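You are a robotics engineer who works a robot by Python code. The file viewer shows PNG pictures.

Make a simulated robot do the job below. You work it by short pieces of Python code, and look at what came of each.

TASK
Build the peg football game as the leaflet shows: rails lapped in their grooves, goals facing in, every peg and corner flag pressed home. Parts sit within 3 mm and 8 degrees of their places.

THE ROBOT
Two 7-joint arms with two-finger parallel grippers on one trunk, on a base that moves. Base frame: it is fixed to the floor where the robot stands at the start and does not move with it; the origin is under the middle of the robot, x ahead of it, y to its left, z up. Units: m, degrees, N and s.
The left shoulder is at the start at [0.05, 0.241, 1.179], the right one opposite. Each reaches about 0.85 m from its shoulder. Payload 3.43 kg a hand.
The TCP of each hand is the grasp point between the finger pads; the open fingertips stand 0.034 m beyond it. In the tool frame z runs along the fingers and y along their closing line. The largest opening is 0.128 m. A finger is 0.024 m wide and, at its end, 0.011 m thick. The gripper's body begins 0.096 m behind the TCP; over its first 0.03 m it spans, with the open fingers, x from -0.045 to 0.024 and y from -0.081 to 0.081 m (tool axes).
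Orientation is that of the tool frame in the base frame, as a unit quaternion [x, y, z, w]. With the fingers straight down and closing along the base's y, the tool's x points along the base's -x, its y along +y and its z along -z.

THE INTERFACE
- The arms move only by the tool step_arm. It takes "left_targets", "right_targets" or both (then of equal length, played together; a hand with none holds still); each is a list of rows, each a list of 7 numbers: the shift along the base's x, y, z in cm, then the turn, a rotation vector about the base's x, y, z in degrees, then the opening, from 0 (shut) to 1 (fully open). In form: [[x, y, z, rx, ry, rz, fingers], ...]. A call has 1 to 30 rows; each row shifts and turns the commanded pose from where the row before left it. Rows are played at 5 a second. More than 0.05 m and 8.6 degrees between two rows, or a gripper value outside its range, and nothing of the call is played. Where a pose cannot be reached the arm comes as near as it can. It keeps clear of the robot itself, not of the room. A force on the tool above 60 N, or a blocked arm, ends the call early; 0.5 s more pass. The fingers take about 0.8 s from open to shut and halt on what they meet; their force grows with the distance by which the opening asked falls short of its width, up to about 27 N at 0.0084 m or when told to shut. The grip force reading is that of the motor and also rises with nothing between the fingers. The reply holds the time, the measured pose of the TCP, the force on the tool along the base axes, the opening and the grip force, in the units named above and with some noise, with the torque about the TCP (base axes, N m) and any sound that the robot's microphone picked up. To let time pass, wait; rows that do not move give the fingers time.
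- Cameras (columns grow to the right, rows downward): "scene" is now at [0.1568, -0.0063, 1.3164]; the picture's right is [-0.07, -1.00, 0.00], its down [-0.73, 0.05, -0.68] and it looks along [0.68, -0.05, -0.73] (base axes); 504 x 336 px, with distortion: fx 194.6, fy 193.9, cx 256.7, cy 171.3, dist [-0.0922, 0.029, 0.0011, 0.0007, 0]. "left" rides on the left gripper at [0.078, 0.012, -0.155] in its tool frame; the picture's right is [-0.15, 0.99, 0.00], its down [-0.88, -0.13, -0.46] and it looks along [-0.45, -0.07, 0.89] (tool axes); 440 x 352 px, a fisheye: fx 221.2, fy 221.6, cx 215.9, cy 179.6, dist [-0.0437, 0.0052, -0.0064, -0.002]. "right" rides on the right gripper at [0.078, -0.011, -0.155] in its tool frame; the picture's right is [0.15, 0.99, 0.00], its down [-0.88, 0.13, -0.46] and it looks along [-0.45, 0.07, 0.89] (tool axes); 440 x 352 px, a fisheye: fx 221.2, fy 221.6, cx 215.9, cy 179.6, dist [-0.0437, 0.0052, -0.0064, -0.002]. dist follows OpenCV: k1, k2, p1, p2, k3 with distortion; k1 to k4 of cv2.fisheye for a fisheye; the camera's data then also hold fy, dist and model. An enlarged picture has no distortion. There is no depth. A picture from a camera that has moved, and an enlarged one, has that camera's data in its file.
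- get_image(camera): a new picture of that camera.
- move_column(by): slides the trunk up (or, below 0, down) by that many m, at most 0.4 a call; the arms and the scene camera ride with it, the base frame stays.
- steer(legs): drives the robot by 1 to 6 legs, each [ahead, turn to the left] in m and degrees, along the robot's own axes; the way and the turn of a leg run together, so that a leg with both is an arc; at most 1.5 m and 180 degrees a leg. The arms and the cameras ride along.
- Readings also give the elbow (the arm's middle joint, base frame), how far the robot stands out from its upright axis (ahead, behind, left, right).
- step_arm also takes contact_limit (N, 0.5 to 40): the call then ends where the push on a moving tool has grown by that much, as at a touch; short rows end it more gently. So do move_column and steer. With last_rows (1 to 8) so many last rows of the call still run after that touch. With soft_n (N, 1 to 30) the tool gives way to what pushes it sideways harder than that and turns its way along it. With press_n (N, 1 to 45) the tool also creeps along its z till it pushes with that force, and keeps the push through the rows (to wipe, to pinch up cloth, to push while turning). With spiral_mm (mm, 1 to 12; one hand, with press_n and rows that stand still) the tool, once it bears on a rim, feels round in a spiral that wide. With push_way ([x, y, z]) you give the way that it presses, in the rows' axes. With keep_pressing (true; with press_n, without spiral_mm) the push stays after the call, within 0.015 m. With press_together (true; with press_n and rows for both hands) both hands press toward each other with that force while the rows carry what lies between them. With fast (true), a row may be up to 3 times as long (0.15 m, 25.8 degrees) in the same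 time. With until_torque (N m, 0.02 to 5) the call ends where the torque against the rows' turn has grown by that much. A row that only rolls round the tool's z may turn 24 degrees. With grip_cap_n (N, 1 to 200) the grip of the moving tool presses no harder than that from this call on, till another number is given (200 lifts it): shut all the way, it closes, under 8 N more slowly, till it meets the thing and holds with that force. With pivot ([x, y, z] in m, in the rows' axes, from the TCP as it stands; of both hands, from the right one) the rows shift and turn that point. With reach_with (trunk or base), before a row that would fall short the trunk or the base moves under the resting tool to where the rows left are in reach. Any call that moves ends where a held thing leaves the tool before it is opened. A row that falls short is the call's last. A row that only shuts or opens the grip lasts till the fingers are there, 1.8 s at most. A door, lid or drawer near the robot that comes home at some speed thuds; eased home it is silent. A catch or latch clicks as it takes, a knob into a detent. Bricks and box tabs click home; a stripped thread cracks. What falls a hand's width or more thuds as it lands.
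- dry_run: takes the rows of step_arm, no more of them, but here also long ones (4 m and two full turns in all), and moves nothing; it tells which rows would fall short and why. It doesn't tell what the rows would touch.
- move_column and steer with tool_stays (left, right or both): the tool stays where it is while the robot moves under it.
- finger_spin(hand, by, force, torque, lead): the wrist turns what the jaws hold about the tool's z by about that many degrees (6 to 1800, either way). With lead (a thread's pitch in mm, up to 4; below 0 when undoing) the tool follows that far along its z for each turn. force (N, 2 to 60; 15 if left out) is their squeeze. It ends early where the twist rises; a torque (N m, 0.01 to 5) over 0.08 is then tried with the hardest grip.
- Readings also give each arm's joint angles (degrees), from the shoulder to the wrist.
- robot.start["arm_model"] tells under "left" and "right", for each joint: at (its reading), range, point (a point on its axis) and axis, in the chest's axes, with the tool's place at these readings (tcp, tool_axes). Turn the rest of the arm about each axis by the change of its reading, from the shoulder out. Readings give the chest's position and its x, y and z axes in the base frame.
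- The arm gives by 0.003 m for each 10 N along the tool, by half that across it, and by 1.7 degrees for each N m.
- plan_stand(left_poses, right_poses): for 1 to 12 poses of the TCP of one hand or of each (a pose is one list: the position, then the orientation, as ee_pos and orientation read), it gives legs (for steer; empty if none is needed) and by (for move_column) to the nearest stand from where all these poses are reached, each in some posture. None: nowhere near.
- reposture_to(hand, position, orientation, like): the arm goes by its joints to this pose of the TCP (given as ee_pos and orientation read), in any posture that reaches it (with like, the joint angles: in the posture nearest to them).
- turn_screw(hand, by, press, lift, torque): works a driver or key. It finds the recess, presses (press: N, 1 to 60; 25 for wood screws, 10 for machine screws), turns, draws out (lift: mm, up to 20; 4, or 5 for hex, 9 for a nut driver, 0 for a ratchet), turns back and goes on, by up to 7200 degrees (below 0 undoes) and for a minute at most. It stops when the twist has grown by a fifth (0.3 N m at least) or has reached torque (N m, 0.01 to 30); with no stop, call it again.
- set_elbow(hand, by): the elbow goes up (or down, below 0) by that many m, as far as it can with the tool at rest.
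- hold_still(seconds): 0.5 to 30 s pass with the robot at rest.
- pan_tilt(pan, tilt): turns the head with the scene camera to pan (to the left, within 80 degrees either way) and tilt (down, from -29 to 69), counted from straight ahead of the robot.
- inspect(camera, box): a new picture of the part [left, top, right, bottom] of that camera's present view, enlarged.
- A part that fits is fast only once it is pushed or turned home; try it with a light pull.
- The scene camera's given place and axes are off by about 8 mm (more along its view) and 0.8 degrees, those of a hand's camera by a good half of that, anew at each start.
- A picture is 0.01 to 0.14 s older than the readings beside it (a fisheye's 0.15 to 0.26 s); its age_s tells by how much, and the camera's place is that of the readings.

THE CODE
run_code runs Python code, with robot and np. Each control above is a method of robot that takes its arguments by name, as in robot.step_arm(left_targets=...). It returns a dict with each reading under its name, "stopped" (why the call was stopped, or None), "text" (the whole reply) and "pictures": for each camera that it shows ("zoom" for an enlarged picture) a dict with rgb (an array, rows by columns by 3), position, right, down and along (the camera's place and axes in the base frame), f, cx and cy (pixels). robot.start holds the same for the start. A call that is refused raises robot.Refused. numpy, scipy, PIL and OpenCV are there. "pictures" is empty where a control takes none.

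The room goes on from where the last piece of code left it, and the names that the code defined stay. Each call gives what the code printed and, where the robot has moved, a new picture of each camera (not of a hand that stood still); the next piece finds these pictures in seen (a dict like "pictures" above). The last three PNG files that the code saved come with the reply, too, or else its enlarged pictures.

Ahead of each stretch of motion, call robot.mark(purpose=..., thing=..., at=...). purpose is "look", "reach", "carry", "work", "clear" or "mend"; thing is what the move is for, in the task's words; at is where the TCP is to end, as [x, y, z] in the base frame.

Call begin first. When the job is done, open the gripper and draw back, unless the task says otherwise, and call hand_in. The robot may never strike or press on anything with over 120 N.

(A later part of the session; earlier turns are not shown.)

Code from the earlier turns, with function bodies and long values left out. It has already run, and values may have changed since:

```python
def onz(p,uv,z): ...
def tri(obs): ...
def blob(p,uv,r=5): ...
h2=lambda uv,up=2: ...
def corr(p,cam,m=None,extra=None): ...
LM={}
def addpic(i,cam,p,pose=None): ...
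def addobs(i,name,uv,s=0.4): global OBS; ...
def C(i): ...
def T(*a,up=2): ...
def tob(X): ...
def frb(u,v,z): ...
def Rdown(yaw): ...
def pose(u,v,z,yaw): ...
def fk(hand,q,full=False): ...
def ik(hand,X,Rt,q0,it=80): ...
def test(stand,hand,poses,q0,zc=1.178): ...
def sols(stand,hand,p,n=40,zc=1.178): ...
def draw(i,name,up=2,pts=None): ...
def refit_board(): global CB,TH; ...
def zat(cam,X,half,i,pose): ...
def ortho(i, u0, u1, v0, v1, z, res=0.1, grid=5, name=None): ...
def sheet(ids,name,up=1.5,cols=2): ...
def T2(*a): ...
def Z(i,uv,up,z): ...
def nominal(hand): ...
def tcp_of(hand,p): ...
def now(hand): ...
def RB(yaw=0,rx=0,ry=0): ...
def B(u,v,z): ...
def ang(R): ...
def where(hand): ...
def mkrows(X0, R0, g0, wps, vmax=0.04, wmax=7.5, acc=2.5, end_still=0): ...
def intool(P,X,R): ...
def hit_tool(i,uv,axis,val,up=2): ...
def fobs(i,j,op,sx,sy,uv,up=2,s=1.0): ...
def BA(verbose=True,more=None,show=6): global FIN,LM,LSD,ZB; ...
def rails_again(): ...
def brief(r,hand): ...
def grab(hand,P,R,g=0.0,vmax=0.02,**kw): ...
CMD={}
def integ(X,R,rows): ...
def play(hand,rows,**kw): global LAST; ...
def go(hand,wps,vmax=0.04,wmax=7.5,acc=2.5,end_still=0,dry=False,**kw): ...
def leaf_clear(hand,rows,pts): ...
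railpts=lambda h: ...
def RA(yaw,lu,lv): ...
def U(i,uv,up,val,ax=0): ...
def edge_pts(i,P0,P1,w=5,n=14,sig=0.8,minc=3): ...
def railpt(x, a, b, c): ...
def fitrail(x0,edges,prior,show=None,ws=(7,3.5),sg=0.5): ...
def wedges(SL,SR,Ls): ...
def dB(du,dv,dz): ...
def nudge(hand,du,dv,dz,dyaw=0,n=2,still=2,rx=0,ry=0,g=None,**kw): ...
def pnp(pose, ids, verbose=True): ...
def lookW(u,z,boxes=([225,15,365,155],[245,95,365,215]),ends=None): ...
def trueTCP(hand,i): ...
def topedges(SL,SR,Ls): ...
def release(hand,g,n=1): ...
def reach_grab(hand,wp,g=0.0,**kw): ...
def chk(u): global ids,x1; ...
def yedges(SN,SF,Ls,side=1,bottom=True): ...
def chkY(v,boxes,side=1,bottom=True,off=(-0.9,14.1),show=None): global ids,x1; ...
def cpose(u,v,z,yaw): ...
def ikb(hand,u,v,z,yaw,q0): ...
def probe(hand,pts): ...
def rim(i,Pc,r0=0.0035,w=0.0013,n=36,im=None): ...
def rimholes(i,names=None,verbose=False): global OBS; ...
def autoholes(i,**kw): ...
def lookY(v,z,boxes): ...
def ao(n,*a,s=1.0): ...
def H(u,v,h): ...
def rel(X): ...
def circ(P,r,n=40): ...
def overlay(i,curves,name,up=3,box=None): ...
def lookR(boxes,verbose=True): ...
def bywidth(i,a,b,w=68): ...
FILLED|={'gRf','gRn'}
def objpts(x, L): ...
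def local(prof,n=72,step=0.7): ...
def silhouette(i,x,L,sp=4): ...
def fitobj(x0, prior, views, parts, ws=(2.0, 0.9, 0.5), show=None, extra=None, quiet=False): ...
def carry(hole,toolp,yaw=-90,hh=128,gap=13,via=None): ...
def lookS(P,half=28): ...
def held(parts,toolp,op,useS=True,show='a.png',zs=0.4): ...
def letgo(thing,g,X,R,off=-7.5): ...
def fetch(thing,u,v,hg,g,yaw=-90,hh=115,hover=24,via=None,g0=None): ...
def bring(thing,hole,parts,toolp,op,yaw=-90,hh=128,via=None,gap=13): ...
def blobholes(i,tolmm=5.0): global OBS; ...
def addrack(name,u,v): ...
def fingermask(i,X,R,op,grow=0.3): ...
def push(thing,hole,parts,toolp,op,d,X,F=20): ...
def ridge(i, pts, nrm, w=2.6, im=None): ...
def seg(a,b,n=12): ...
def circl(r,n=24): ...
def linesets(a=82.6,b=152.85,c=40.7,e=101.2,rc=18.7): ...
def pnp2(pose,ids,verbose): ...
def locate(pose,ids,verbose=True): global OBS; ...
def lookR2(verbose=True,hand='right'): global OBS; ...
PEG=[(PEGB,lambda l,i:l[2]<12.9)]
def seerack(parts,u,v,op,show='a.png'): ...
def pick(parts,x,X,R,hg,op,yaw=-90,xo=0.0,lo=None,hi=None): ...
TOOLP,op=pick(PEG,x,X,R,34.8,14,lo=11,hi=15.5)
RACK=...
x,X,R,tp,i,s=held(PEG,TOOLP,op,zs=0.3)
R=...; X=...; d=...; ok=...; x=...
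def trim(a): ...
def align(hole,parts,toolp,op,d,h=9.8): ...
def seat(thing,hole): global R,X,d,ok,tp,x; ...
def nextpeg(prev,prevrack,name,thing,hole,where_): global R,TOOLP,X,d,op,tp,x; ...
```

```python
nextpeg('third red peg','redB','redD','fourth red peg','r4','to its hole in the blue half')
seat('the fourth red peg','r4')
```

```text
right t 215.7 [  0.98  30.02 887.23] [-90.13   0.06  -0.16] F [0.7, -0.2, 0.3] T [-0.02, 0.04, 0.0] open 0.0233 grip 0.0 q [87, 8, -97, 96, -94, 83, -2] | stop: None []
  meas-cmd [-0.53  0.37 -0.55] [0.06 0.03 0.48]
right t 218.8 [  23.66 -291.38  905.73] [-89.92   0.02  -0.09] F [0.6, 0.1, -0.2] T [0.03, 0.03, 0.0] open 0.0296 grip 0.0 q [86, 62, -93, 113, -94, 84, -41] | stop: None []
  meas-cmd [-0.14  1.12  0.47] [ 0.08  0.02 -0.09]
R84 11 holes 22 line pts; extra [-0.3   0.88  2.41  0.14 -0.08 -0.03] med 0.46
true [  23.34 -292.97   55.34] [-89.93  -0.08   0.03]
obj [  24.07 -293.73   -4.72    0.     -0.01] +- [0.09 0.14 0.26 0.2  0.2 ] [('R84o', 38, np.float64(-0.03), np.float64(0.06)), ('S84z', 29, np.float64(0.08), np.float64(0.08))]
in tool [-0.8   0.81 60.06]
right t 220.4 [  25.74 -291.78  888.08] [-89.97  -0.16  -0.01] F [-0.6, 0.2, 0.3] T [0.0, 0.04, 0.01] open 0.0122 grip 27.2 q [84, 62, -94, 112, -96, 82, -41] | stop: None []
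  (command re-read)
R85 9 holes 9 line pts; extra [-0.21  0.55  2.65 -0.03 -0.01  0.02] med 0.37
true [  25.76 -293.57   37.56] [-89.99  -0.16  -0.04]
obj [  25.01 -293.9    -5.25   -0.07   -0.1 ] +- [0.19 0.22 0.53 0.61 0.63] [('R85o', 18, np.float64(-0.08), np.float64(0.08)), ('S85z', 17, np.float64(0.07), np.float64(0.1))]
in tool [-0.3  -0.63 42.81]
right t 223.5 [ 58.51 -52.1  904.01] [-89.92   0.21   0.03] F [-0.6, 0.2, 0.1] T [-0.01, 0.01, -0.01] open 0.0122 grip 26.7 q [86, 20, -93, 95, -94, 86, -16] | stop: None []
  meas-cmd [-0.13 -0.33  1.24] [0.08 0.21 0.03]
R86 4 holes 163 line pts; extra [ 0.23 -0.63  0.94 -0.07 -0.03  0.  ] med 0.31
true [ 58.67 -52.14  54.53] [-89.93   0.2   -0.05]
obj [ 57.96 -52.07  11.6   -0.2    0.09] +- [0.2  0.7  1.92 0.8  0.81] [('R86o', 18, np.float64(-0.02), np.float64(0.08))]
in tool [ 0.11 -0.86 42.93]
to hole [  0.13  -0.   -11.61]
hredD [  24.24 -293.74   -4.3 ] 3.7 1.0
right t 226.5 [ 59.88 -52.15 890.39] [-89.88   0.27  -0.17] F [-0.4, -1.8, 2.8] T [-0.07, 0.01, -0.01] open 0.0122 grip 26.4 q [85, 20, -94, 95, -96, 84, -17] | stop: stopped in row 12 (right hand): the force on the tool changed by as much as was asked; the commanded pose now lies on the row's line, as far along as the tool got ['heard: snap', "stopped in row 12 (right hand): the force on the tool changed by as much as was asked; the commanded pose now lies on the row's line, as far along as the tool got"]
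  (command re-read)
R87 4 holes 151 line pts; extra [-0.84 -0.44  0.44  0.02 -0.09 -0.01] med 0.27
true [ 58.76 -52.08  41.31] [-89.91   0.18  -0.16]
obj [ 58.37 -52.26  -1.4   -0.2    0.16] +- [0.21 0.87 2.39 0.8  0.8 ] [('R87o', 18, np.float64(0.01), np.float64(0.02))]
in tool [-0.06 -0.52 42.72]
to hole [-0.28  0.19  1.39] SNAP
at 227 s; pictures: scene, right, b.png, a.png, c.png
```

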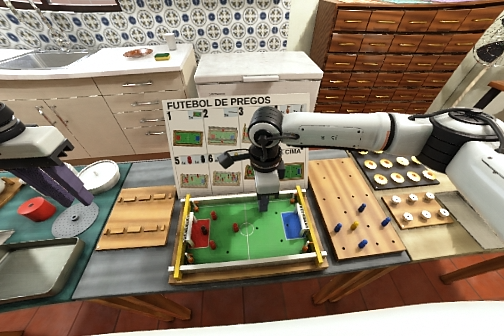

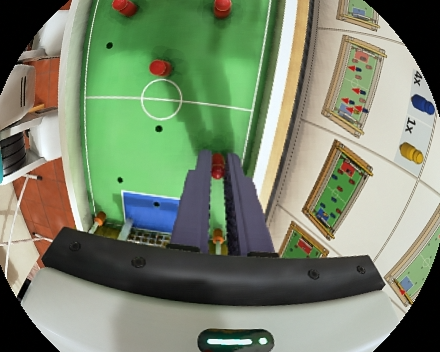

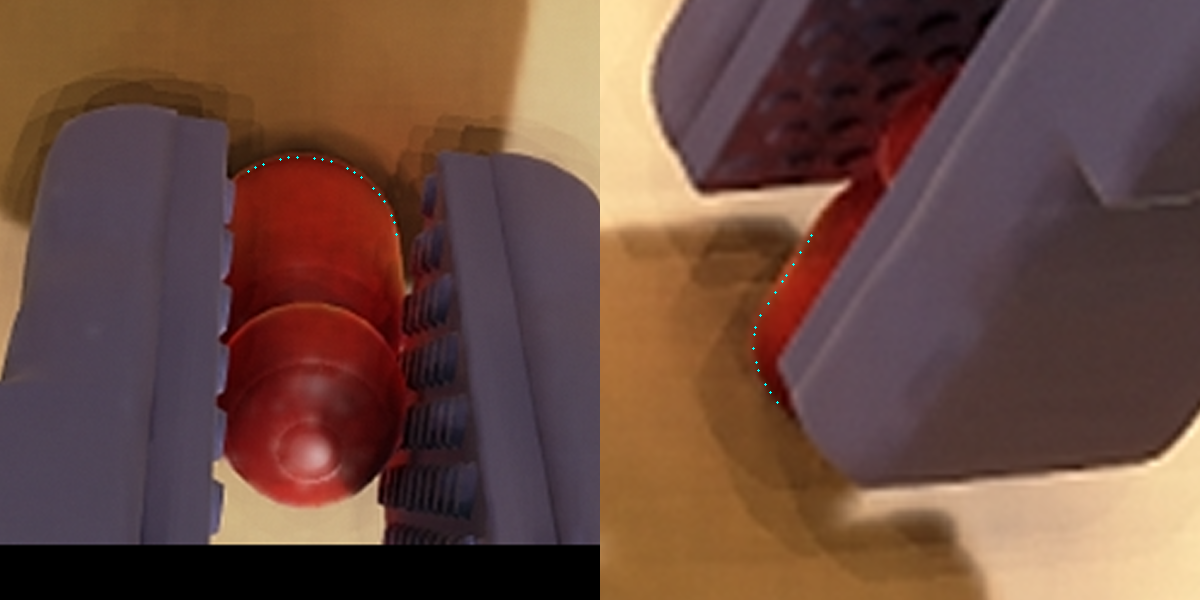

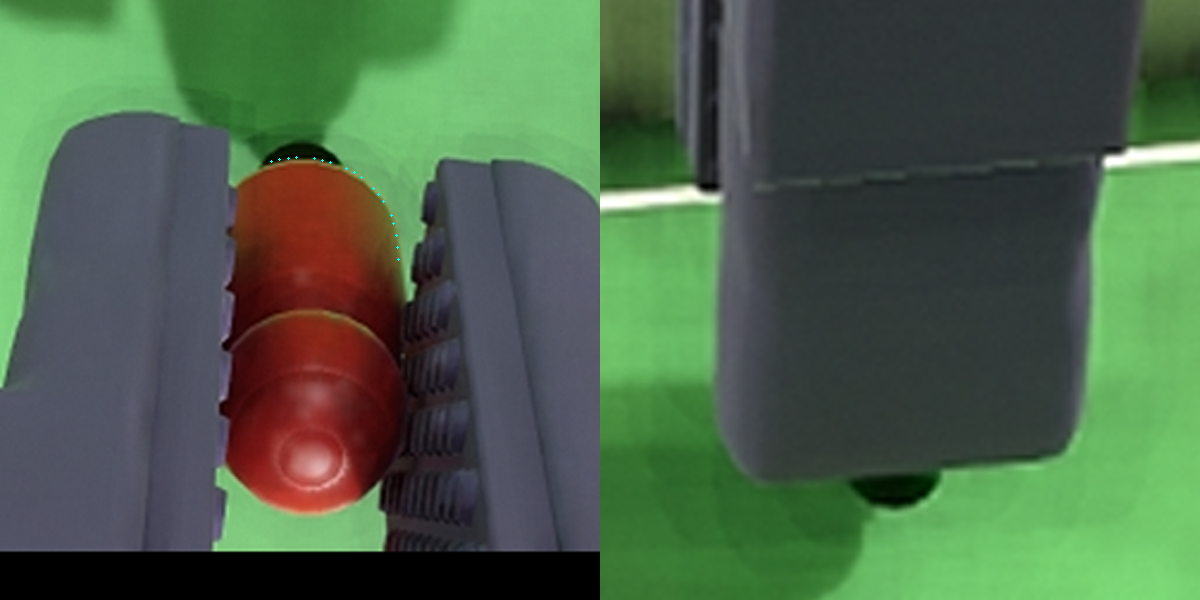

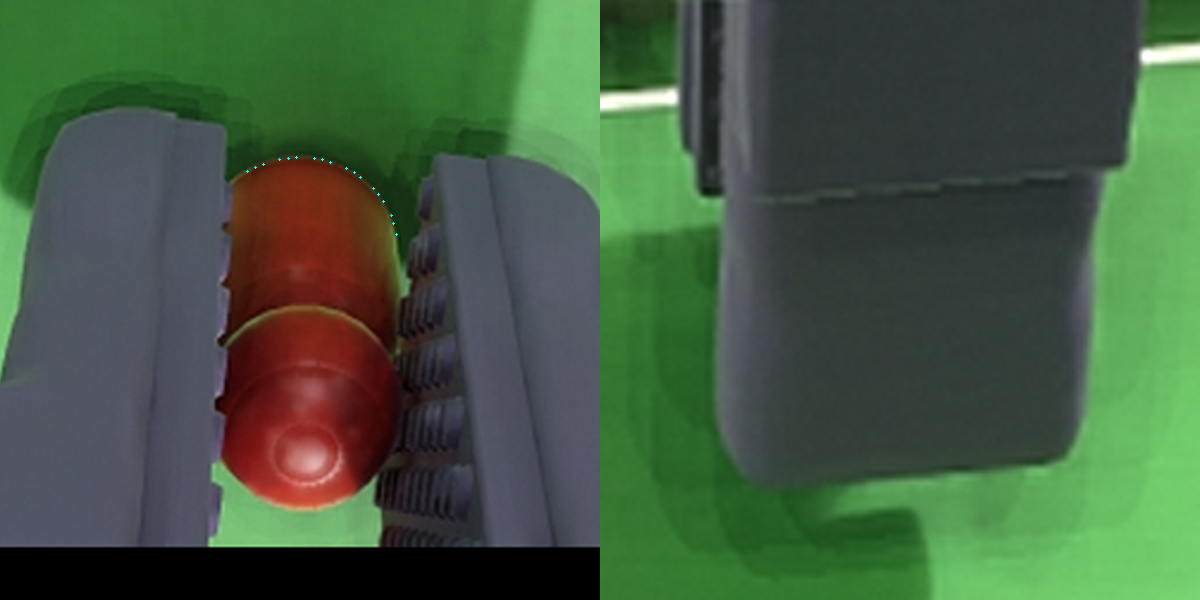

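```python
print(FILLED)
print(rel(X), CMD)
print({k:np.round(rel(v),1) for k,v in LM.items()})
print(RACK)
```

```text
{'cNR', 'cNL', 'gLf', 'cFL', 'r3', 'r2', 'gRn', 'r4', 'r1', 'cFR', 'gRf', 'kL', 'gLn'}
[ 58.76 -52.08  41.31] {'left': (array([0.6289, 0.1916, 1.03  ]), Rotation.from_matrix(array([[-0.9939, -0.1105,  0.    ],
                            [-0.1105,  0.9939,  0.    ],
                            [-0.    ,  0.    , -1.    ]]))), 'right': (array([ 0.7143, -0.2137,  0.8904]), Rotation.from_matrix(array([[-0.1122,  0.9937,  0.005 ],
                            [ 0.9937,  0.1123, -0.0024],
                            [-0.003 ,  0.0047, -1.    ]])))}
{'b1': array([-58.1,  52.1,   0. ]), 'b2': array([ -0., -28.,  -0.]), 'b3': array([ 42.1, -88.2,  -0. ]), 'b4': array([-42.1, -88.1,  -0. ]), 'cFL': array([ 72.2, 141.3,  -0. ]), 'cFR': array([  72.1, -141.3,   -0. ]), 'cNL': array([-72.2, 141.2,  -0. ]), 'cNR': array([ -72.2, -141.3,   -0. ]), 'gLf': array([ 34.1, 141.3,   0. ]), 'gLn': array([-34.1, 141.2,  -0. ]), 'gRf': array([  34.1, -141.3,    0. ]), 'gRn': array([ -34.1, -141.2,    0. ]), 'kL': array([ -0. , 112.2,   0. ]), 'kR': array([   0. , -112.2,    0. ]), 'r1': array([42. , 88.2,  0. ]), 'r2': array([-42.1,  88.2,  -0. ]), 'r3': array([-0. , 28.1, -0. ]), 'r4': array([ 58.1, -52.1,  -0. ]), 'F1': array([  76. , -245.5,   45.3]), 'F2': array([  76.1, -293.4,   45. ]), 'F3': array([  76.1, -341.5,   45.2]), 'F4': array([  76.7, -390. ,   43.4]), 'G1cn': array([ 157.4, -274.6,   37.7]), 'G1tf': array([ 229.5, -259.3,   32.4]), 'G1tn': array([ 161.1, -259.3,   32.6]), 'G2cn': array([ 156.9, -369.5,   38.2]), 'G2tf': array([ 229.5, -354.4,   32.3]), 'G2tn': array([ 161.6, -354.6,   32.1]), 'black': array([ -80.6, -341.4,   23.5]), 'blueA': array([ -80.9, -293.2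,   23.4]), 'blueB': array([ -28.8, -245.2,   23.7]), 'blueC': array([ -28.4, -389.2,   22. ]), 'blueD': array([  24. , -341.1,   22.2]), 'redA': array([ -80.8, -245. ,   24.2]), 'redB': array([ -80.8, -389.2,   23. ]), 'redC': array([ -28.6, -341.1,   22. ]), 'redD': array([  23.8, -293.2,   22.5]), 'rkFL': array([ 250.1, -222.6,   -4. ]), 'rkNL': array([-105.5, -222.5,   -4.1]), 'rkNR': array([-105.4, -412.7,   -4.7]), 'yellow': array([ -28.6, -293.4,   23.2]), 'hF1': array([  76.2, -245.5,   -4.3]), 'hF2': array([  75.9, -293.4,   -4.3]), 'hG1n': array([ 161. , -275.4,   -4.3]), 'hG1f': array([ 229.3, -275.4,   -4.3]), 'hG2n': array([ 161.1, -370.4,   -4.3]), 'hG2f': array([ 228.9, -370.4,   -4.3]), 'hF3': array([  75.8, -341.6,   -4.3]), 'hblack': array([ -80.2, -341.8,   -4.3]), 'hredC': array([ -28.2, -341.7,   -4.3]), 'hredB': array([ -80.3, -389.8,   -4.3]), 'hredD': array([  24.2, -293.7,   -4.3])}
{'redA': (-80.4, -245.5), 'blueA': (-80.4, -293.5), 'black': (-80.4, -341.5), 'redB': (-80.4, -389.5), 'blueB': (-28.3, -245.5), 'yellow': (-28.3, -293.5), 'redC': (-28.3, -341.5), 'blueC': (-28.3, -389.5), 'redD': (23.8, -293.5), 'blueD': (23.8, -341.5)}
at 227 s; pictures: none, as the robot has not moved
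```

```python
nextpeg('fourth red peg','redD','blueB','first blue peg','b1','to its hole in the red half')
```

```text
right t 227.3 [ 57.68 -50.81 890.34] [-89.84   0.23  -0.21] F [-0.3, 0.6, -0.6] T [0.0, 0.01, 0.01] open 0.0231 grip 0.0 q [85, 20, -94, 94, -96, 84, -17] | stop: None []
  meas-cmd [-2.2   1.34 -0.05] [ 0.04 -0.04 -0.04]
right t 230.0 [ -28.02 -244.22  906.76] [-89.87   0.33  -0.21] F [-0.8, 0.5, 0.8] T [0.01, 0.0, -0.01] open 0.029 grip 0.0 q [85, 61, -92, 126, -96, 86, -27] | stop: None []
  meas-cmd [0.28 0.28 1.5 ] [ 0.13  0.33 -0.21]
R88 12 holes 90 line pts; extra [-0.41  1.52  0.85  0.09 -0.12  0.02] med 0.4
true [ -28.56 -245.82   58.11] [-89.94   0.23  -0.14]
obj [ -28.23 -245.43   -4.1    -0.01   -0.03] +- [0.08 0.11 0.17 0.2  0.22] [('R88o', 37, np.float64(-0.05), np.float64(0.08)), ('S88z', 31, np.float64(0.07), np.float64(0.07))]
in tool [ 0.54  0.09 62.21]
right t 231.8 [ -28.39 -243.98  885.34] [-89.95   0.19  -0.22] F [-0.2, 0.0, -0.1] T [0.0, 0.04, -0.02] open 0.0122 grip 27.2 q [82, 60, -94, 125, -100, 84, -27] | stop: None []
  meas-cmd [-0.71  1.45  1.09] [ 0.05  0.19 -0.22]
R89 12 holes 68 line pts; extra [-0.18 -0.27  1.99  0.1   0.03  0.01] med 0.35
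true [ -28.41 -244.39   34.86] [-89.94   0.21  -0.12]
obj [ -28.61 -245.27   -4.06    0.02    0.03] +- [0.12 0.11 0.22 0.59 0.6 ] [('R89o', 16, np.float64(-0.01), np.float64(0.02)), ('S89z', 9, np.float64(0.06), np.float64(0.06))]
in tool [-0.8  -0.34 38.92]
right t 235.1 [-58.03  55.15 899.78] [-89.97  -0.18   0.13] F [-0.6, -0.1, 0.2] T [-0.01, 0.03, 0.01] open 0.0122 grip 27.1 q [87, 4, -95, 104, -94, 85, 9] | stop: None []
  meas-cmd [-0.45  2.27  0.9 ] [ 0.03 -0.18  0.13]
R90 0 holes 101 line pts; extra [-0.6  -0.04  0.39  0.1   0.1   0.04] med 0.27
true [-58.36  55.22  50.83] [-89.96  -0.09   0.24]
obj [-58.74  54.33  12.13   0.11  -0.24] +- [0.18 0.71 1.92 0.8  0.8 ] [('R90o', 16, np.float64(0.01), np.float64(0.02))]
in tool [-1.06 -0.32 38.7 ]
to hole [  0.61  -2.25 -12.12]
hblueB [ -28.08 -245.63   -4.3 ] 3.72 1.0
at 235 s; pictures: scene, right, b.png, a.png
```

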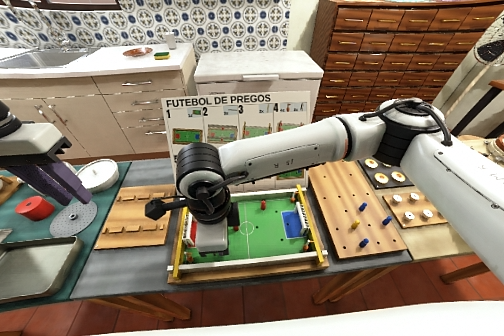

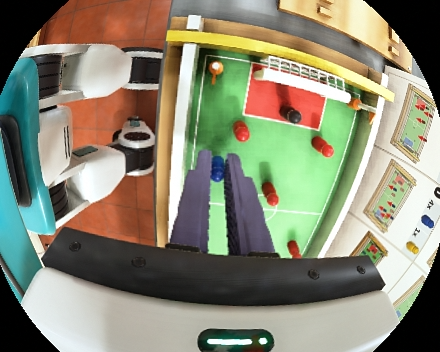

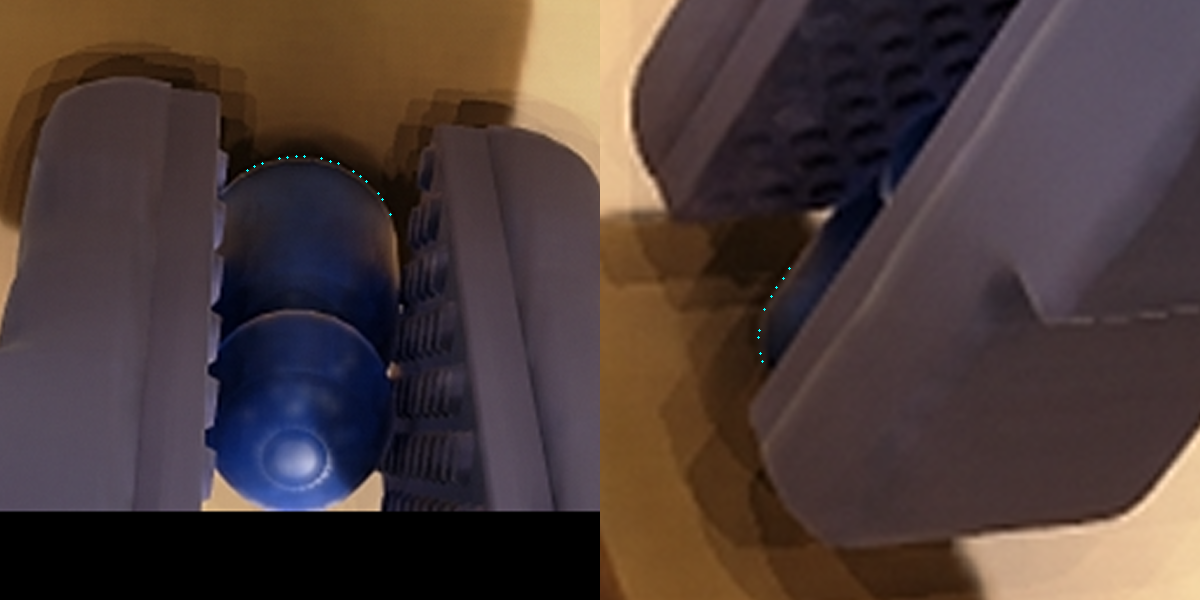

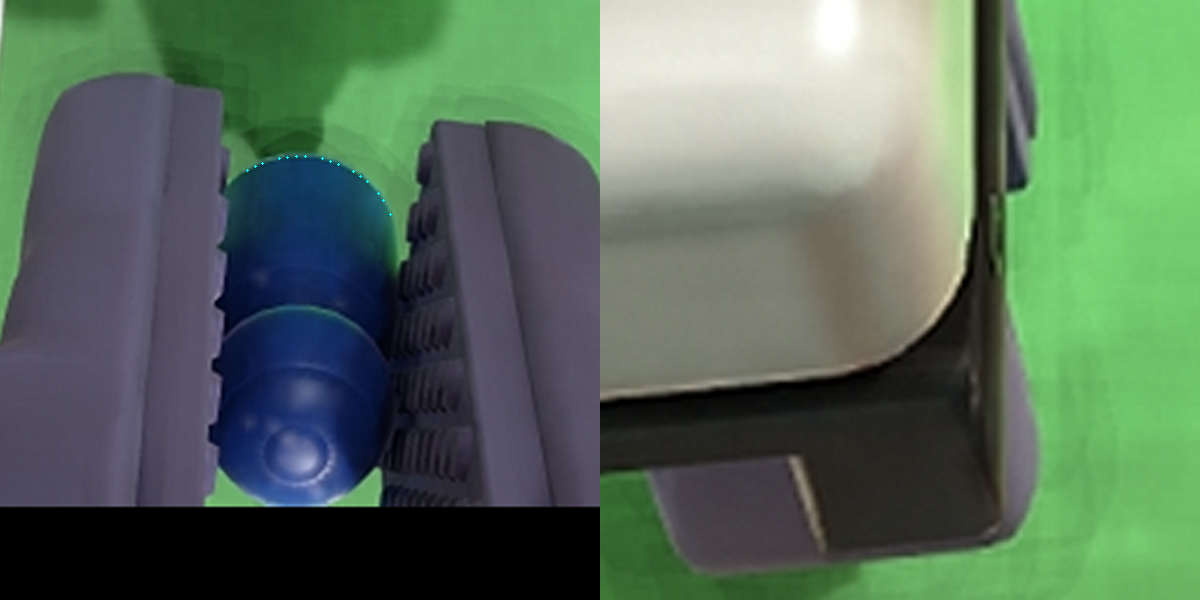

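```python
seat('the first blue peg','b1')
```

```text
right t 235.8 [-56.72  54.04 897.67] [-90.01  -0.15   0.15] F [0.4, -0.1, 0.1] T [-0.02, -0.01, 0.0] open 0.0122 grip 27.2 q [87, 4, -96, 104, -94, 85, 9] | stop: None []
  meas-cmd [0.49 2.81 1.11] [-0.01 -0.15  0.15]
R91 0 holes 91 line pts; extra [-1.65  1.38  1.65  0.15  0.11 -0.01] med 0.23
true [-57.81  52.29  48.16] [-89.95  -0.08   0.31]
obj [-58.43  51.69   9.23   0.06  -0.29] +- [0.16 0.26 0.6  0.8  0.8 ] [('R91o', 16, np.float64(-0.0), np.float64(0.1))]
in tool [-0.81 -0.57 38.93]
to hole [ 0.3   0.39 -9.22]
right t 238.5 [-55.07  52.64 888.7 ] [-89.91  -0.39   0.16] F [-2.3, -0.3, 0.8] T [0.0, 0.14, -0.01] open 0.0121 grip 26.9 q [86, 4, -96, 103, -95, 84, 8] | stop: stopped in row 11 (right hand): the force on the tool changed by as much as was asked; the commanded pose now lies on the row's line, as far along as the tool got ['heard: snap', "stopped in row 11 (right hand): the force on the tool changed by as much as was asked; the commanded pose now lies on the row's line, as far along as the tool got"]
  (command re-read)
R92 0 holes 96 line pts; extra [-2.23 -1.5   1.69  0.11  0.05  0.03] med 0.26
true [-57.28  53.19  37.93] [-89.92  -0.35   0.28]
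obj [-58.04  52.22  -0.6    0.34  -0.28] +- [0.2  0.95 2.56 0.8  0.8 ] [('R92o', 16, np.float64(0.0), np.float64(0.01))]
in tool [-1.15 -0.52 38.53]
to hole [-0.09 -0.14  0.61] SNAP
at 238 s; pictures: scene, right, a.png, c.png
```

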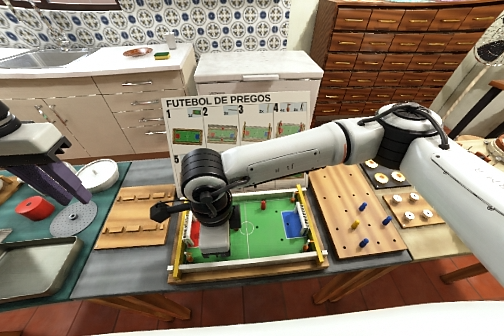

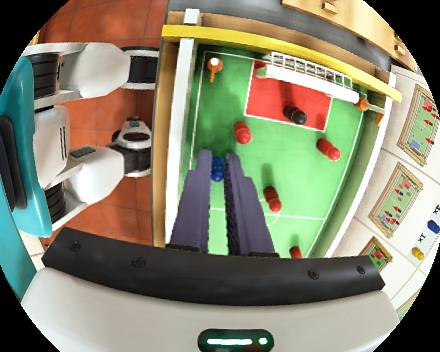

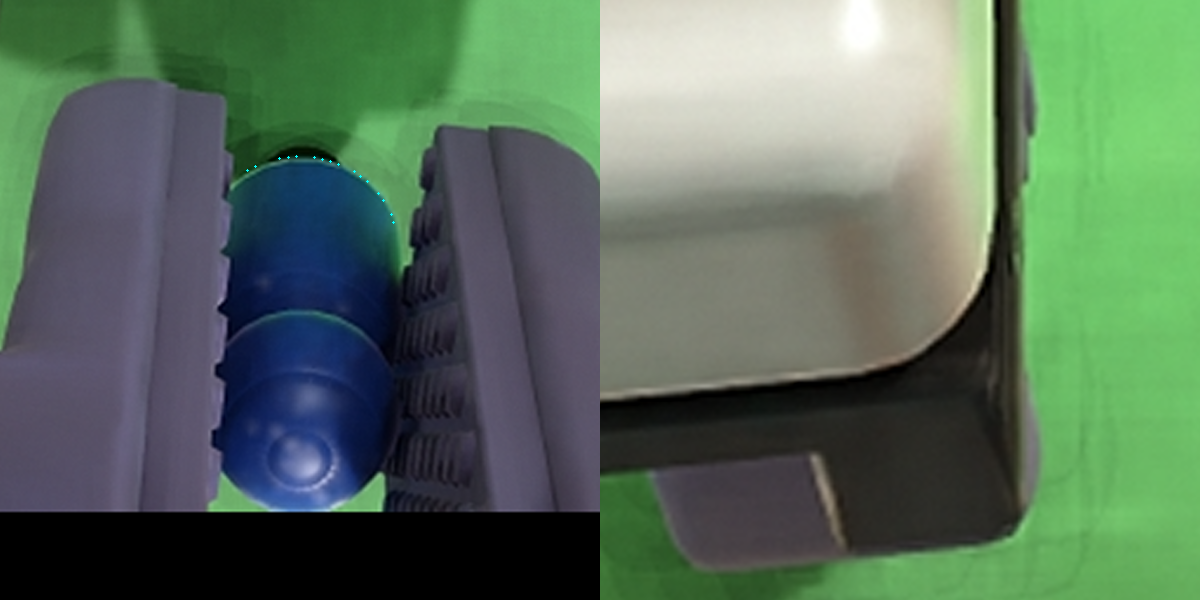

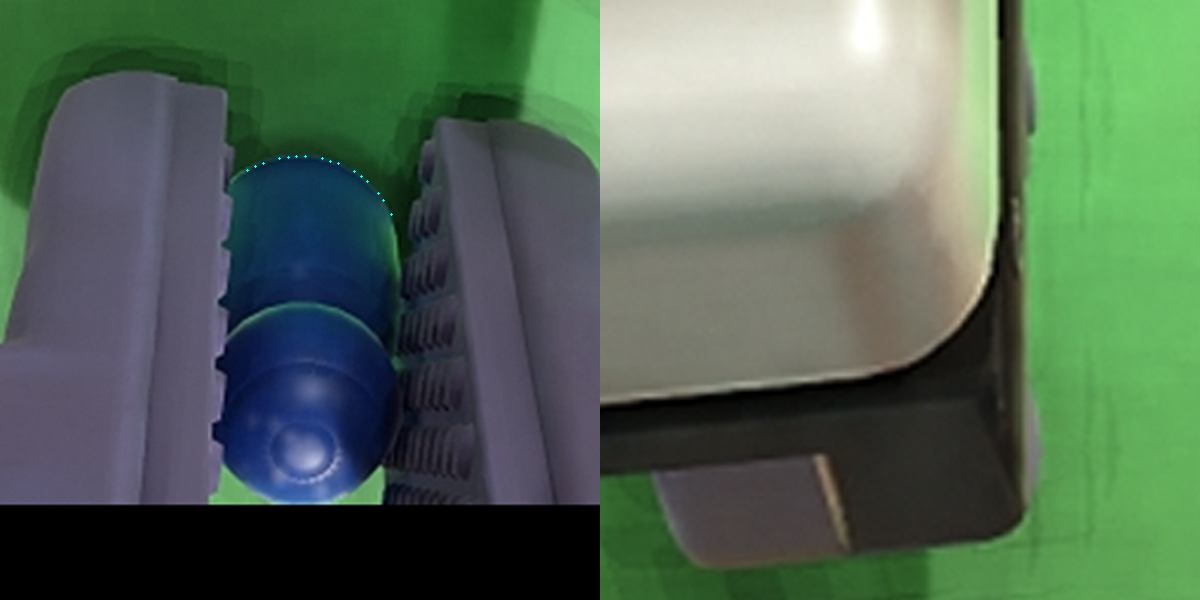

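```python
nextpeg('first blue peg','blueB','blueA','second blue peg','b2','to its hole by the centre circle')
```

```text
right t 239.3 [-54.94  52.55 887.3 ] [-89.97  -0.35   0.1 ] F [-0.1, -0.5, 0.7] T [-0.01, 0.01, -0.02] open 0.0233 grip 0.0 q [86, 4, -96, 103, -95, 84, 8] | stop: None []
  meas-cmd [ 0.13 -0.09 -1.41] [-0.06  0.04 -0.06]
right t 242.6 [ -78.64 -292.71  905.13] [-90.36  -0.16   0.1 ] F [-0.5, -1.0, 0.3] T [0.02, -0.03, -0.04] open 0.0292 grip 0.0 q [83, 76, -92, 135, -97, 85, -32] | stop: None []
  meas-cmd [ 1.76 -0.21 -0.13] [-0.36 -0.16  0.1 ]
R93 15 holes 33 line pts; extra [-1.55  1.14  1.15  0.11  0.08 -0.04] med 0.4
true [ -79.76 -294.13   56.02] [-90.29  -0.12   0.22]
obj [ -80.26 -293.56   -4.21   -0.02   -0.01] +- [0.09 0.16 0.35 0.21 0.2 ] [('R93o', 38, np.float64(0.03), np.float64(0.04)), ('S93z', 40, np.float64(0.02), np.float64(0.07))]
in tool [ 0.33 -0.37 60.23]
right t 244.5 [ -78.88 -292.72  887.13] [-89.74  -0.08   0.04] F [-0.2, -0.7, 0.1] T [0.01, -0.04, 0.0] open 0.0121 grip 27.1 q [81, 76, -93, 134, -100, 83, -32] | stop: None []
  meas-cmd [0.83 0.84 2.88] [ 0.26 -0.08  0.04]
R94 11 holes 33 line pts; extra [-1.59  0.23  0.89  0.21 -0.    0.03] med 0.39
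true [ -80.45 -293.     37.7 ] [-89.77  -0.1    0.25]
obj [ -80.88 -294.     -5.03   -0.02    0.03] +- [0.12 0.26 0.61 0.6  0.61] [('R94o', 17, np.float64(-0.0), np.float64(0.04)), ('S94z', 18, np.float64(-0.02), np.float64(0.08))]
in tool [-1.18 -0.37 42.73]
right t 247.8 [  1.28 -25.13 902.17] [-90.27   0.1   -0.32] F [0.4, 0.0, 0.1] T [-0.01, 0.01, 0.04] open 0.0121 grip 26.8 q [86, 18, -94, 105, -95, 86, -4] | stop: None []
  meas-cmd [ 0.75  1.71 -0.52] [-0.27  0.1  -0.32]
R95 1 holes 183 line pts; extra [ 0.3   0.07  0.08  0.04 -0.03  0.07] med 0.24
true [  1.49 -25.09  53.62] [-90.35   0.11  -0.28]
obj [  0.97 -26.48  10.96  -0.15   0.28] +- [0.21 0.69 1.79 0.81 0.8 ] [('R95o', 17, np.float64(-0.01), np.float64(0.06))]
in tool [-1.19 -0.59 42.67]
to hole [ -0.99  -1.54 -10.97]
hblueA [ -80.24 -293.66   -4.3 ] 3.7 1.0
at 248 s; pictures: scene, right, b.png, a.png
```

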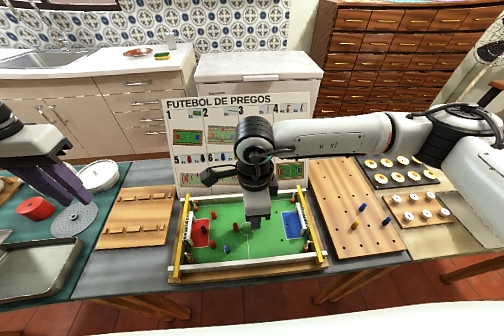

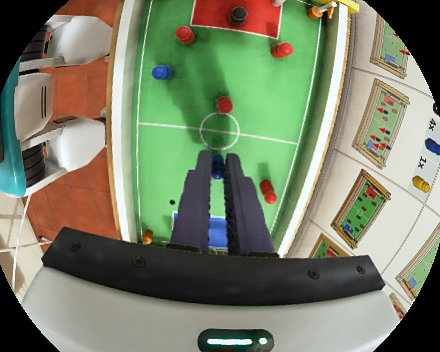

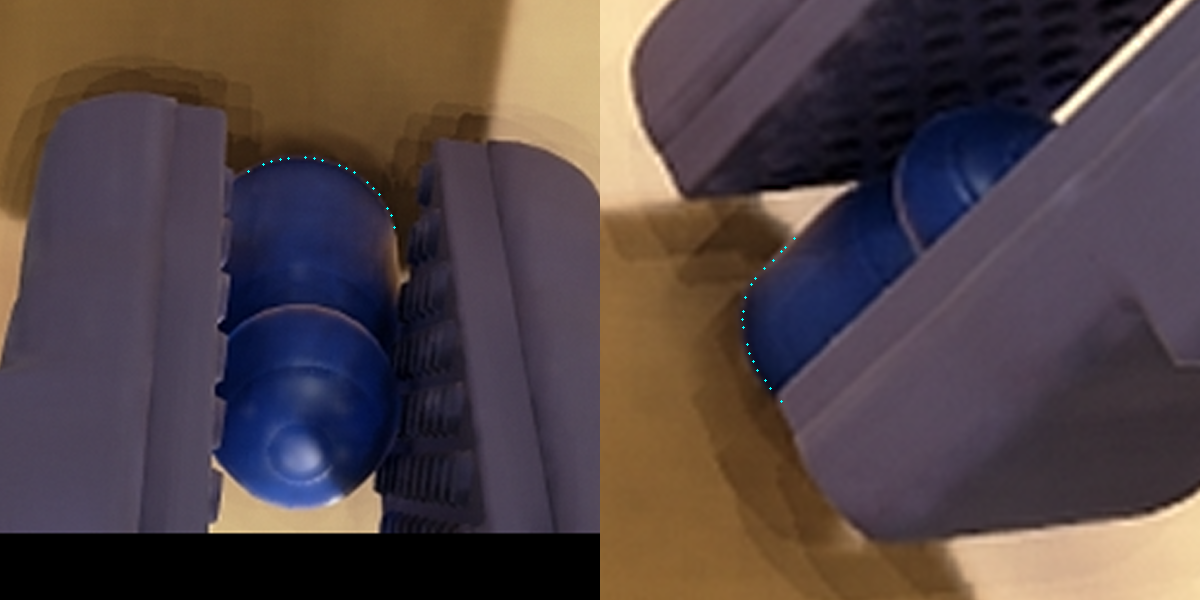

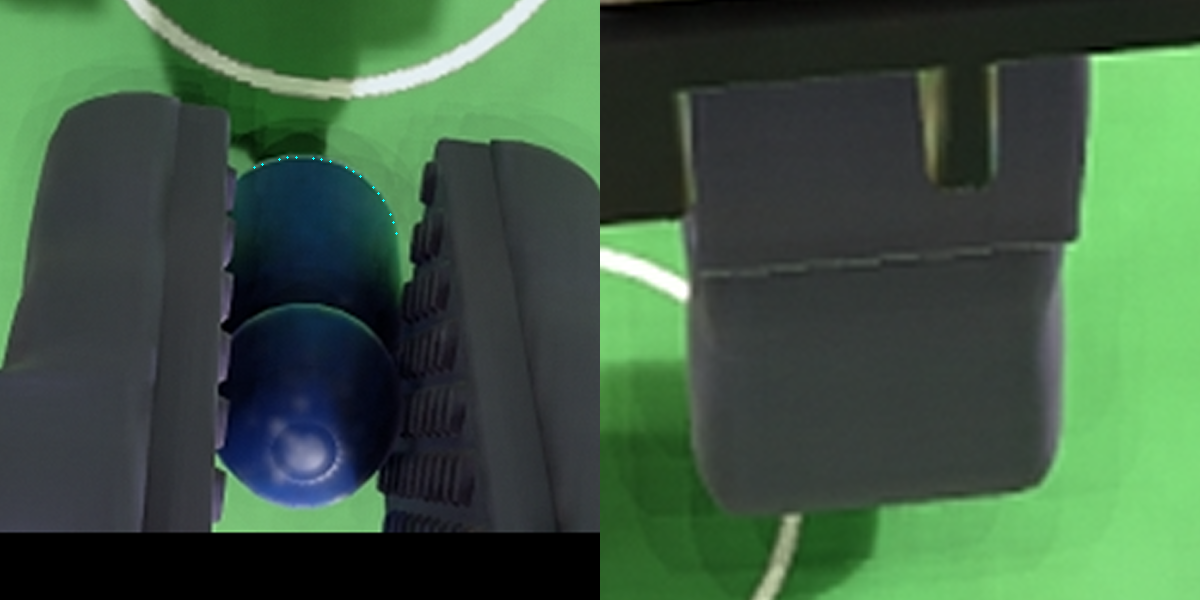

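```python
seat('the second blue peg','b2')
```

```text
right t 248.5 [  2.86 -25.76 902.23] [-90.26   0.18  -0.43] F [-0.1, -0.2, 0.1] T [-0.04, -0.03, -0.02] open 0.0121 grip 26.9 q [86, 18, -94, 105, -95, 86, -4] | stop: None []
  meas-cmd [2.93 2.02 0.71] [-0.26  0.18 -0.43]
R96 1 holes 181 line pts; extra [-1.85 -0.02  1.35  0.14 -0.05  0.05] med 0.26
true [  0.92 -26.28  52.36] [-90.33   0.14  -0.29]
obj [  0.28 -27.48   9.63  -0.2    0.3 ] +- [0.14 0.25 0.59 0.82 0.8 ] [('R96o', 17, np.float64(-0.02), np.float64(0.06))]
in tool [-0.99 -0.74 42.73]
to hole [-0.3  -0.54 -9.64]
right t 251.4 [  1.06 -27.22 890.7 ] [-90.14  -0.12   0.2 ] F [-1.6, 2.9, 1.0] T [0.14, 0.1, 0.0] open 0.0121 grip 26.7 q [85, 19, -95, 105, -96, 85, -5] | stop: stopped in row 11 (right hand): the force on the tool changed by as much as was asked; the commanded pose now lies on the row's line, as far along as the tool got ['heard: snap', "stopped in row 11 (right hand): the force on the tool changed by as much as was asked; the commanded pose now lies on the row's line, as far along as the tool got"]
  (command re-read)
R97 1 holes 180 line pts; extra [-0.23 -0.47  0.75 -0.05 -0.05  0.09] med 0.26
true [  0.69 -27.32  41.42] [-90.25  -0.12   0.16]
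obj [  0.08 -28.03  -0.99   0.08  -0.18] +- [0.22 0.93 2.54 0.81 0.8 ] [('R97o', 16, np.float64(-0.02), np.float64(0.04))]
in tool [-0.83 -0.52 42.41]
to hole [-0.1   0.01  0.98] SNAP
at 251 s; pictures: scene, right, a.png, c.png
```

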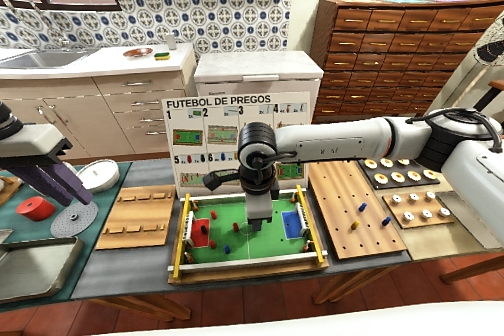

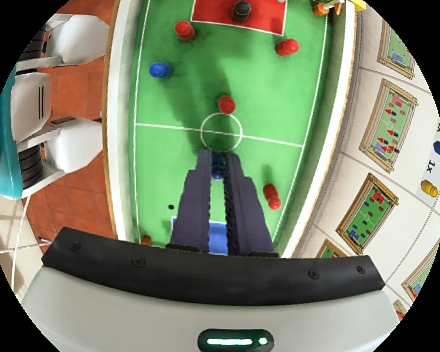

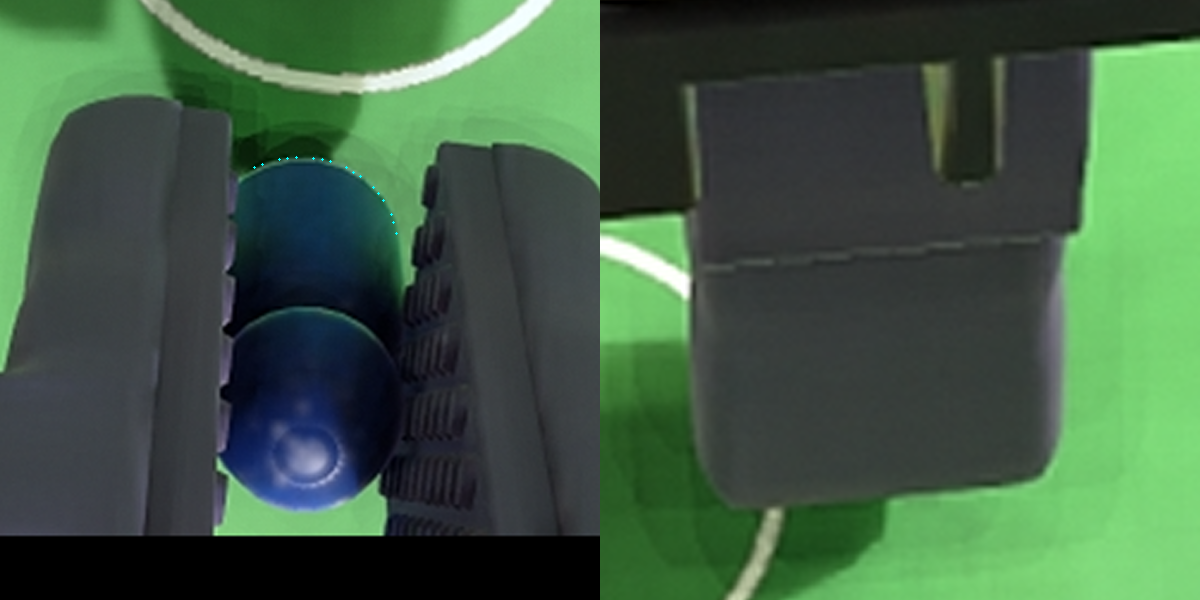

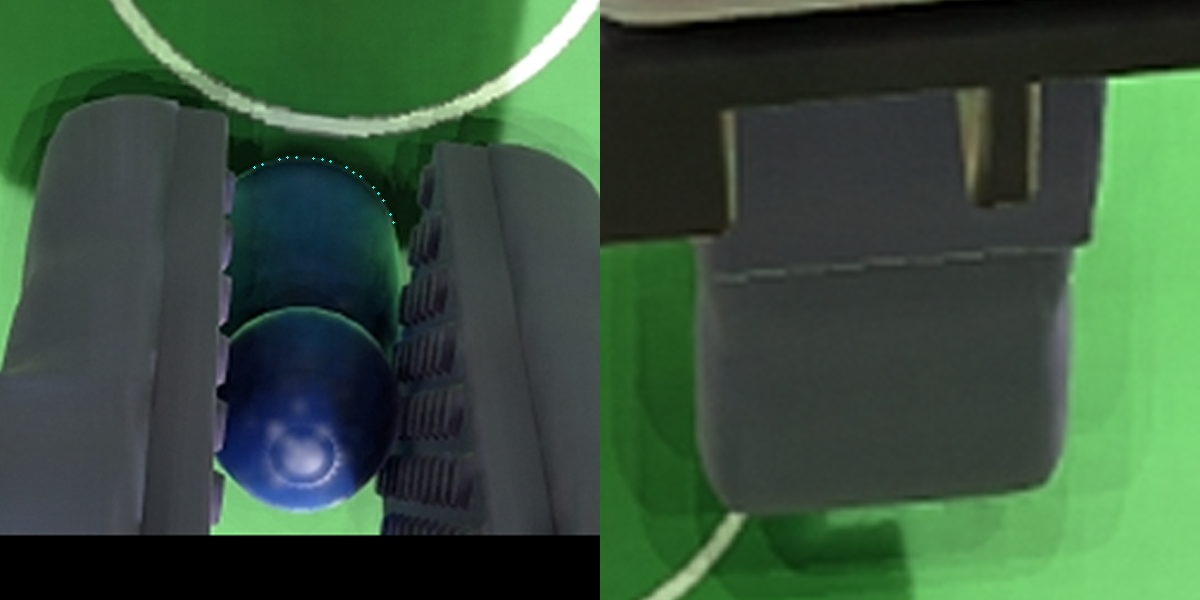

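```python
nextpeg('second blue peg','blueA','yellow','yellow keeper peg','kR','to its hole in the blue goal area')
```

```text
right t 252.2 [  2.16 -29.45 891.2 ] [-90.24  -0.12  -0.31] F [0.2, 0.3, -0.4] T [-0.01, -0.01, 0.04] open 0.0235 grip 0.1 q [85, 18, -95, 105, -96, 85, -5] | stop: None []
  meas-cmd [ 1.1  -2.24  0.5 ] [-0.1   0.   -0.51]
right t 255.3 [ -26.75 -292.96  905.02] [-90.08   0.04  -0.23] F [-0.4, -0.5, -0.2] T [0.02, 0.02, 0.01] open 0.0292 grip 0.0 q [84, 69, -92, 124, -96, 85, -36] | stop: None []
  meas-cmd [ 1.55 -0.46 -0.24] [-0.08  0.04 -0.23]
R98 14 holes 33 line pts; extra [-1.03  1.35  1.75  0.21  0.11 -0.04] med 0.5
true [ -27.24 -294.48   55.33] [-90.     0.08  -0.01]
obj [ -28.18 -293.46   -4.25   -0.     -0.01] +- [0.09 0.17 0.33 0.2  0.2 ] [('R98o', 38, np.float64(-0.03), np.float64(0.05)), ('S98z', 33, np.float64(0.08), np.float64(0.15))]
in tool [ 1.03 -1.02 59.57]
right t 256.9 [ -27.62 -293.01  884.67] [-90.04   0.1   -0.26] F [0.4, 0.1, -0.6] T [0.01, -0.01, -0.03] open 0.0126 grip 26.8 q [81, 69, -93, 124, -99, 83, -36] | stop: None []
  meas-cmd [0.01 0.45 0.41] [-0.04  0.1  -0.26]
R99 14 holes 20 line pts; extra [-0.89  0.41  0.83  0.17 -0.08 -0.02] med 0.39
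true [ -28.7  -293.46   35.43] [-90.06   0.    -0.1 ]
obj [ -28.74 -293.45   -4.06   -0.06   -0.09] +- [0.12 0.12 0.22 0.62 0.66] [('R99o', 16, np.float64(-0.04), np.float64(0.04)), ('S99z', 13, np.float64(0.06), np.float64(0.1))]
in tool [ 0.09 -0.04 39.49]
right t 259.8 [   1.11 -111.12  901.3 ] [-90.01   0.1   -0.2 ] F [0.0, -0.4, 0.5] T [-0.01, 0.01, -0.01] open 0.0126 grip 27.7 q [86, 34, -94, 114, -96, 86, -11] | stop: None []
  meas-cmd [0.54 1.18 1.85] [-0.01  0.1  -0.2 ]
R100 2 holes 187 line pts; extra [-0.56  0.09  1.37  0.05 -0.09  0.05] med 0.3
true [   0.36 -111.81   51.6 ] [-90.1    0.04  -0.16]
obj [   0.22 -111.58   12.33   -0.04    0.14] +- [0.2  0.72 1.95 0.8  0.8 ] [('R100o', 16, np.float64(0.0), np.float64(0.03))]
in tool [ 0.34 -0.16 39.27]
to hole [ -0.2   -0.63 -12.31]
hyellow [ -28.04 -293.54   -4.3 ] 3.69 1.0
at 260 s; pictures: scene, right, b.png, a.png
```

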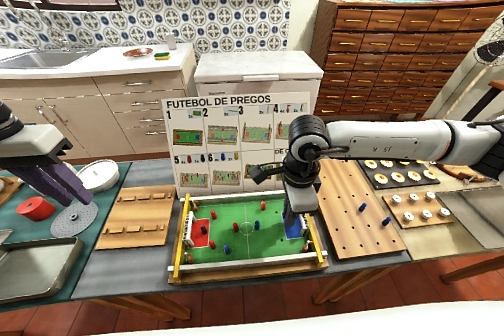

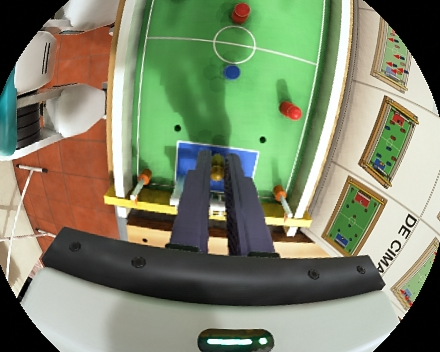

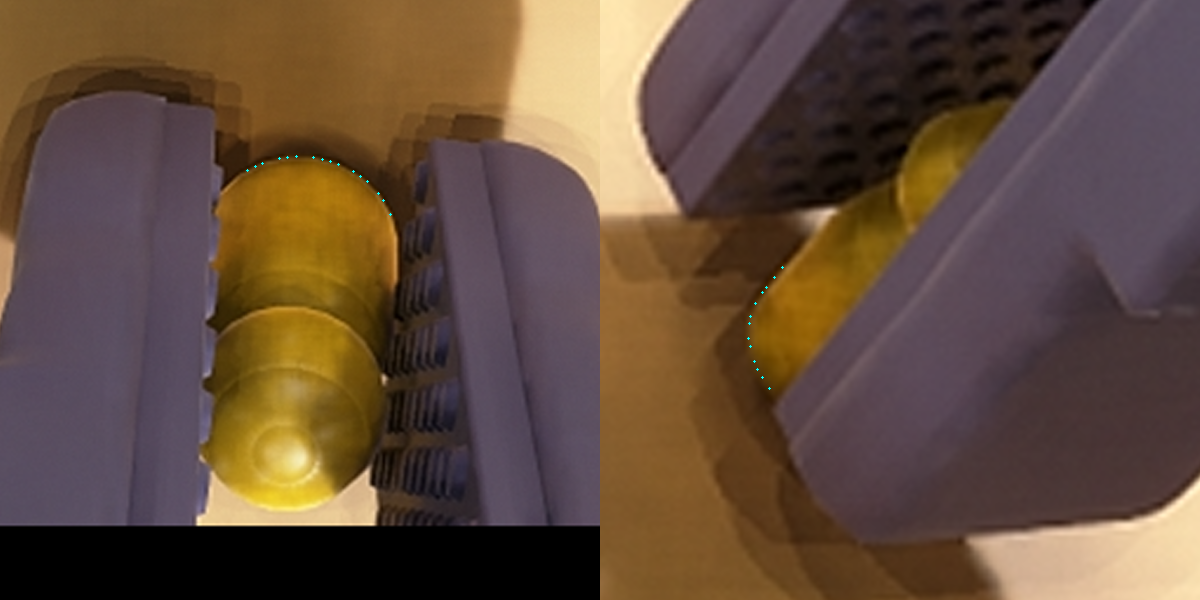

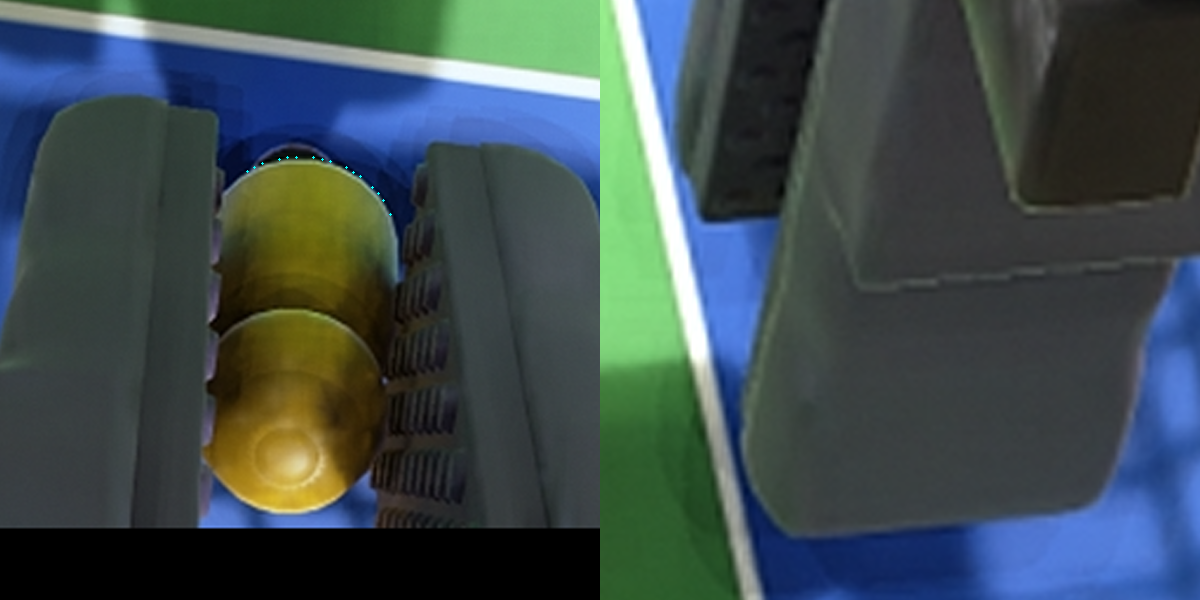

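```python
seat('the yellow keeper peg','kR')
```

```text
right t 262.9 [   0.65 -110.38  888.84] [-90.05   0.06  -0.31] F [-0.4, -1.1, 1.5] T [-0.03, 0.0, 0.06] open 0.0125 grip 27.1 q [84, 34, -94, 113, -98, 85, -11] | stop: stopped in row 13 (right hand): the force on the tool changed by as much as was asked; the commanded pose now lies on the row's line, as far along as the tool got ['heard: snap', "stopped in row 13 (right hand): the force on the tool changed by as much as was asked; the commanded pose now lies on the row's line, as far along as the tool got"]
  (command re-read)
R101 2 holes 175 line pts; extra [ 0.02 -0.    2.5   0.12 -0.05 -0.04] med 0.27
true [   0.64 -111.22   38.  ] [-90.04  -0.02  -0.2 ]
obj [   0.01 -111.97   -0.86   -0.01    0.18] +- [0.23 1.09 2.89 0.8  0.8 ] [('R101o', 17, np.float64(-0.0), np.float64(0.03))]
in tool [-0.61 -0.62 38.86]
to hole [ 0.01 -0.24  0.88] SNAP
at 263 s; pictures: scene, right, c.png
```

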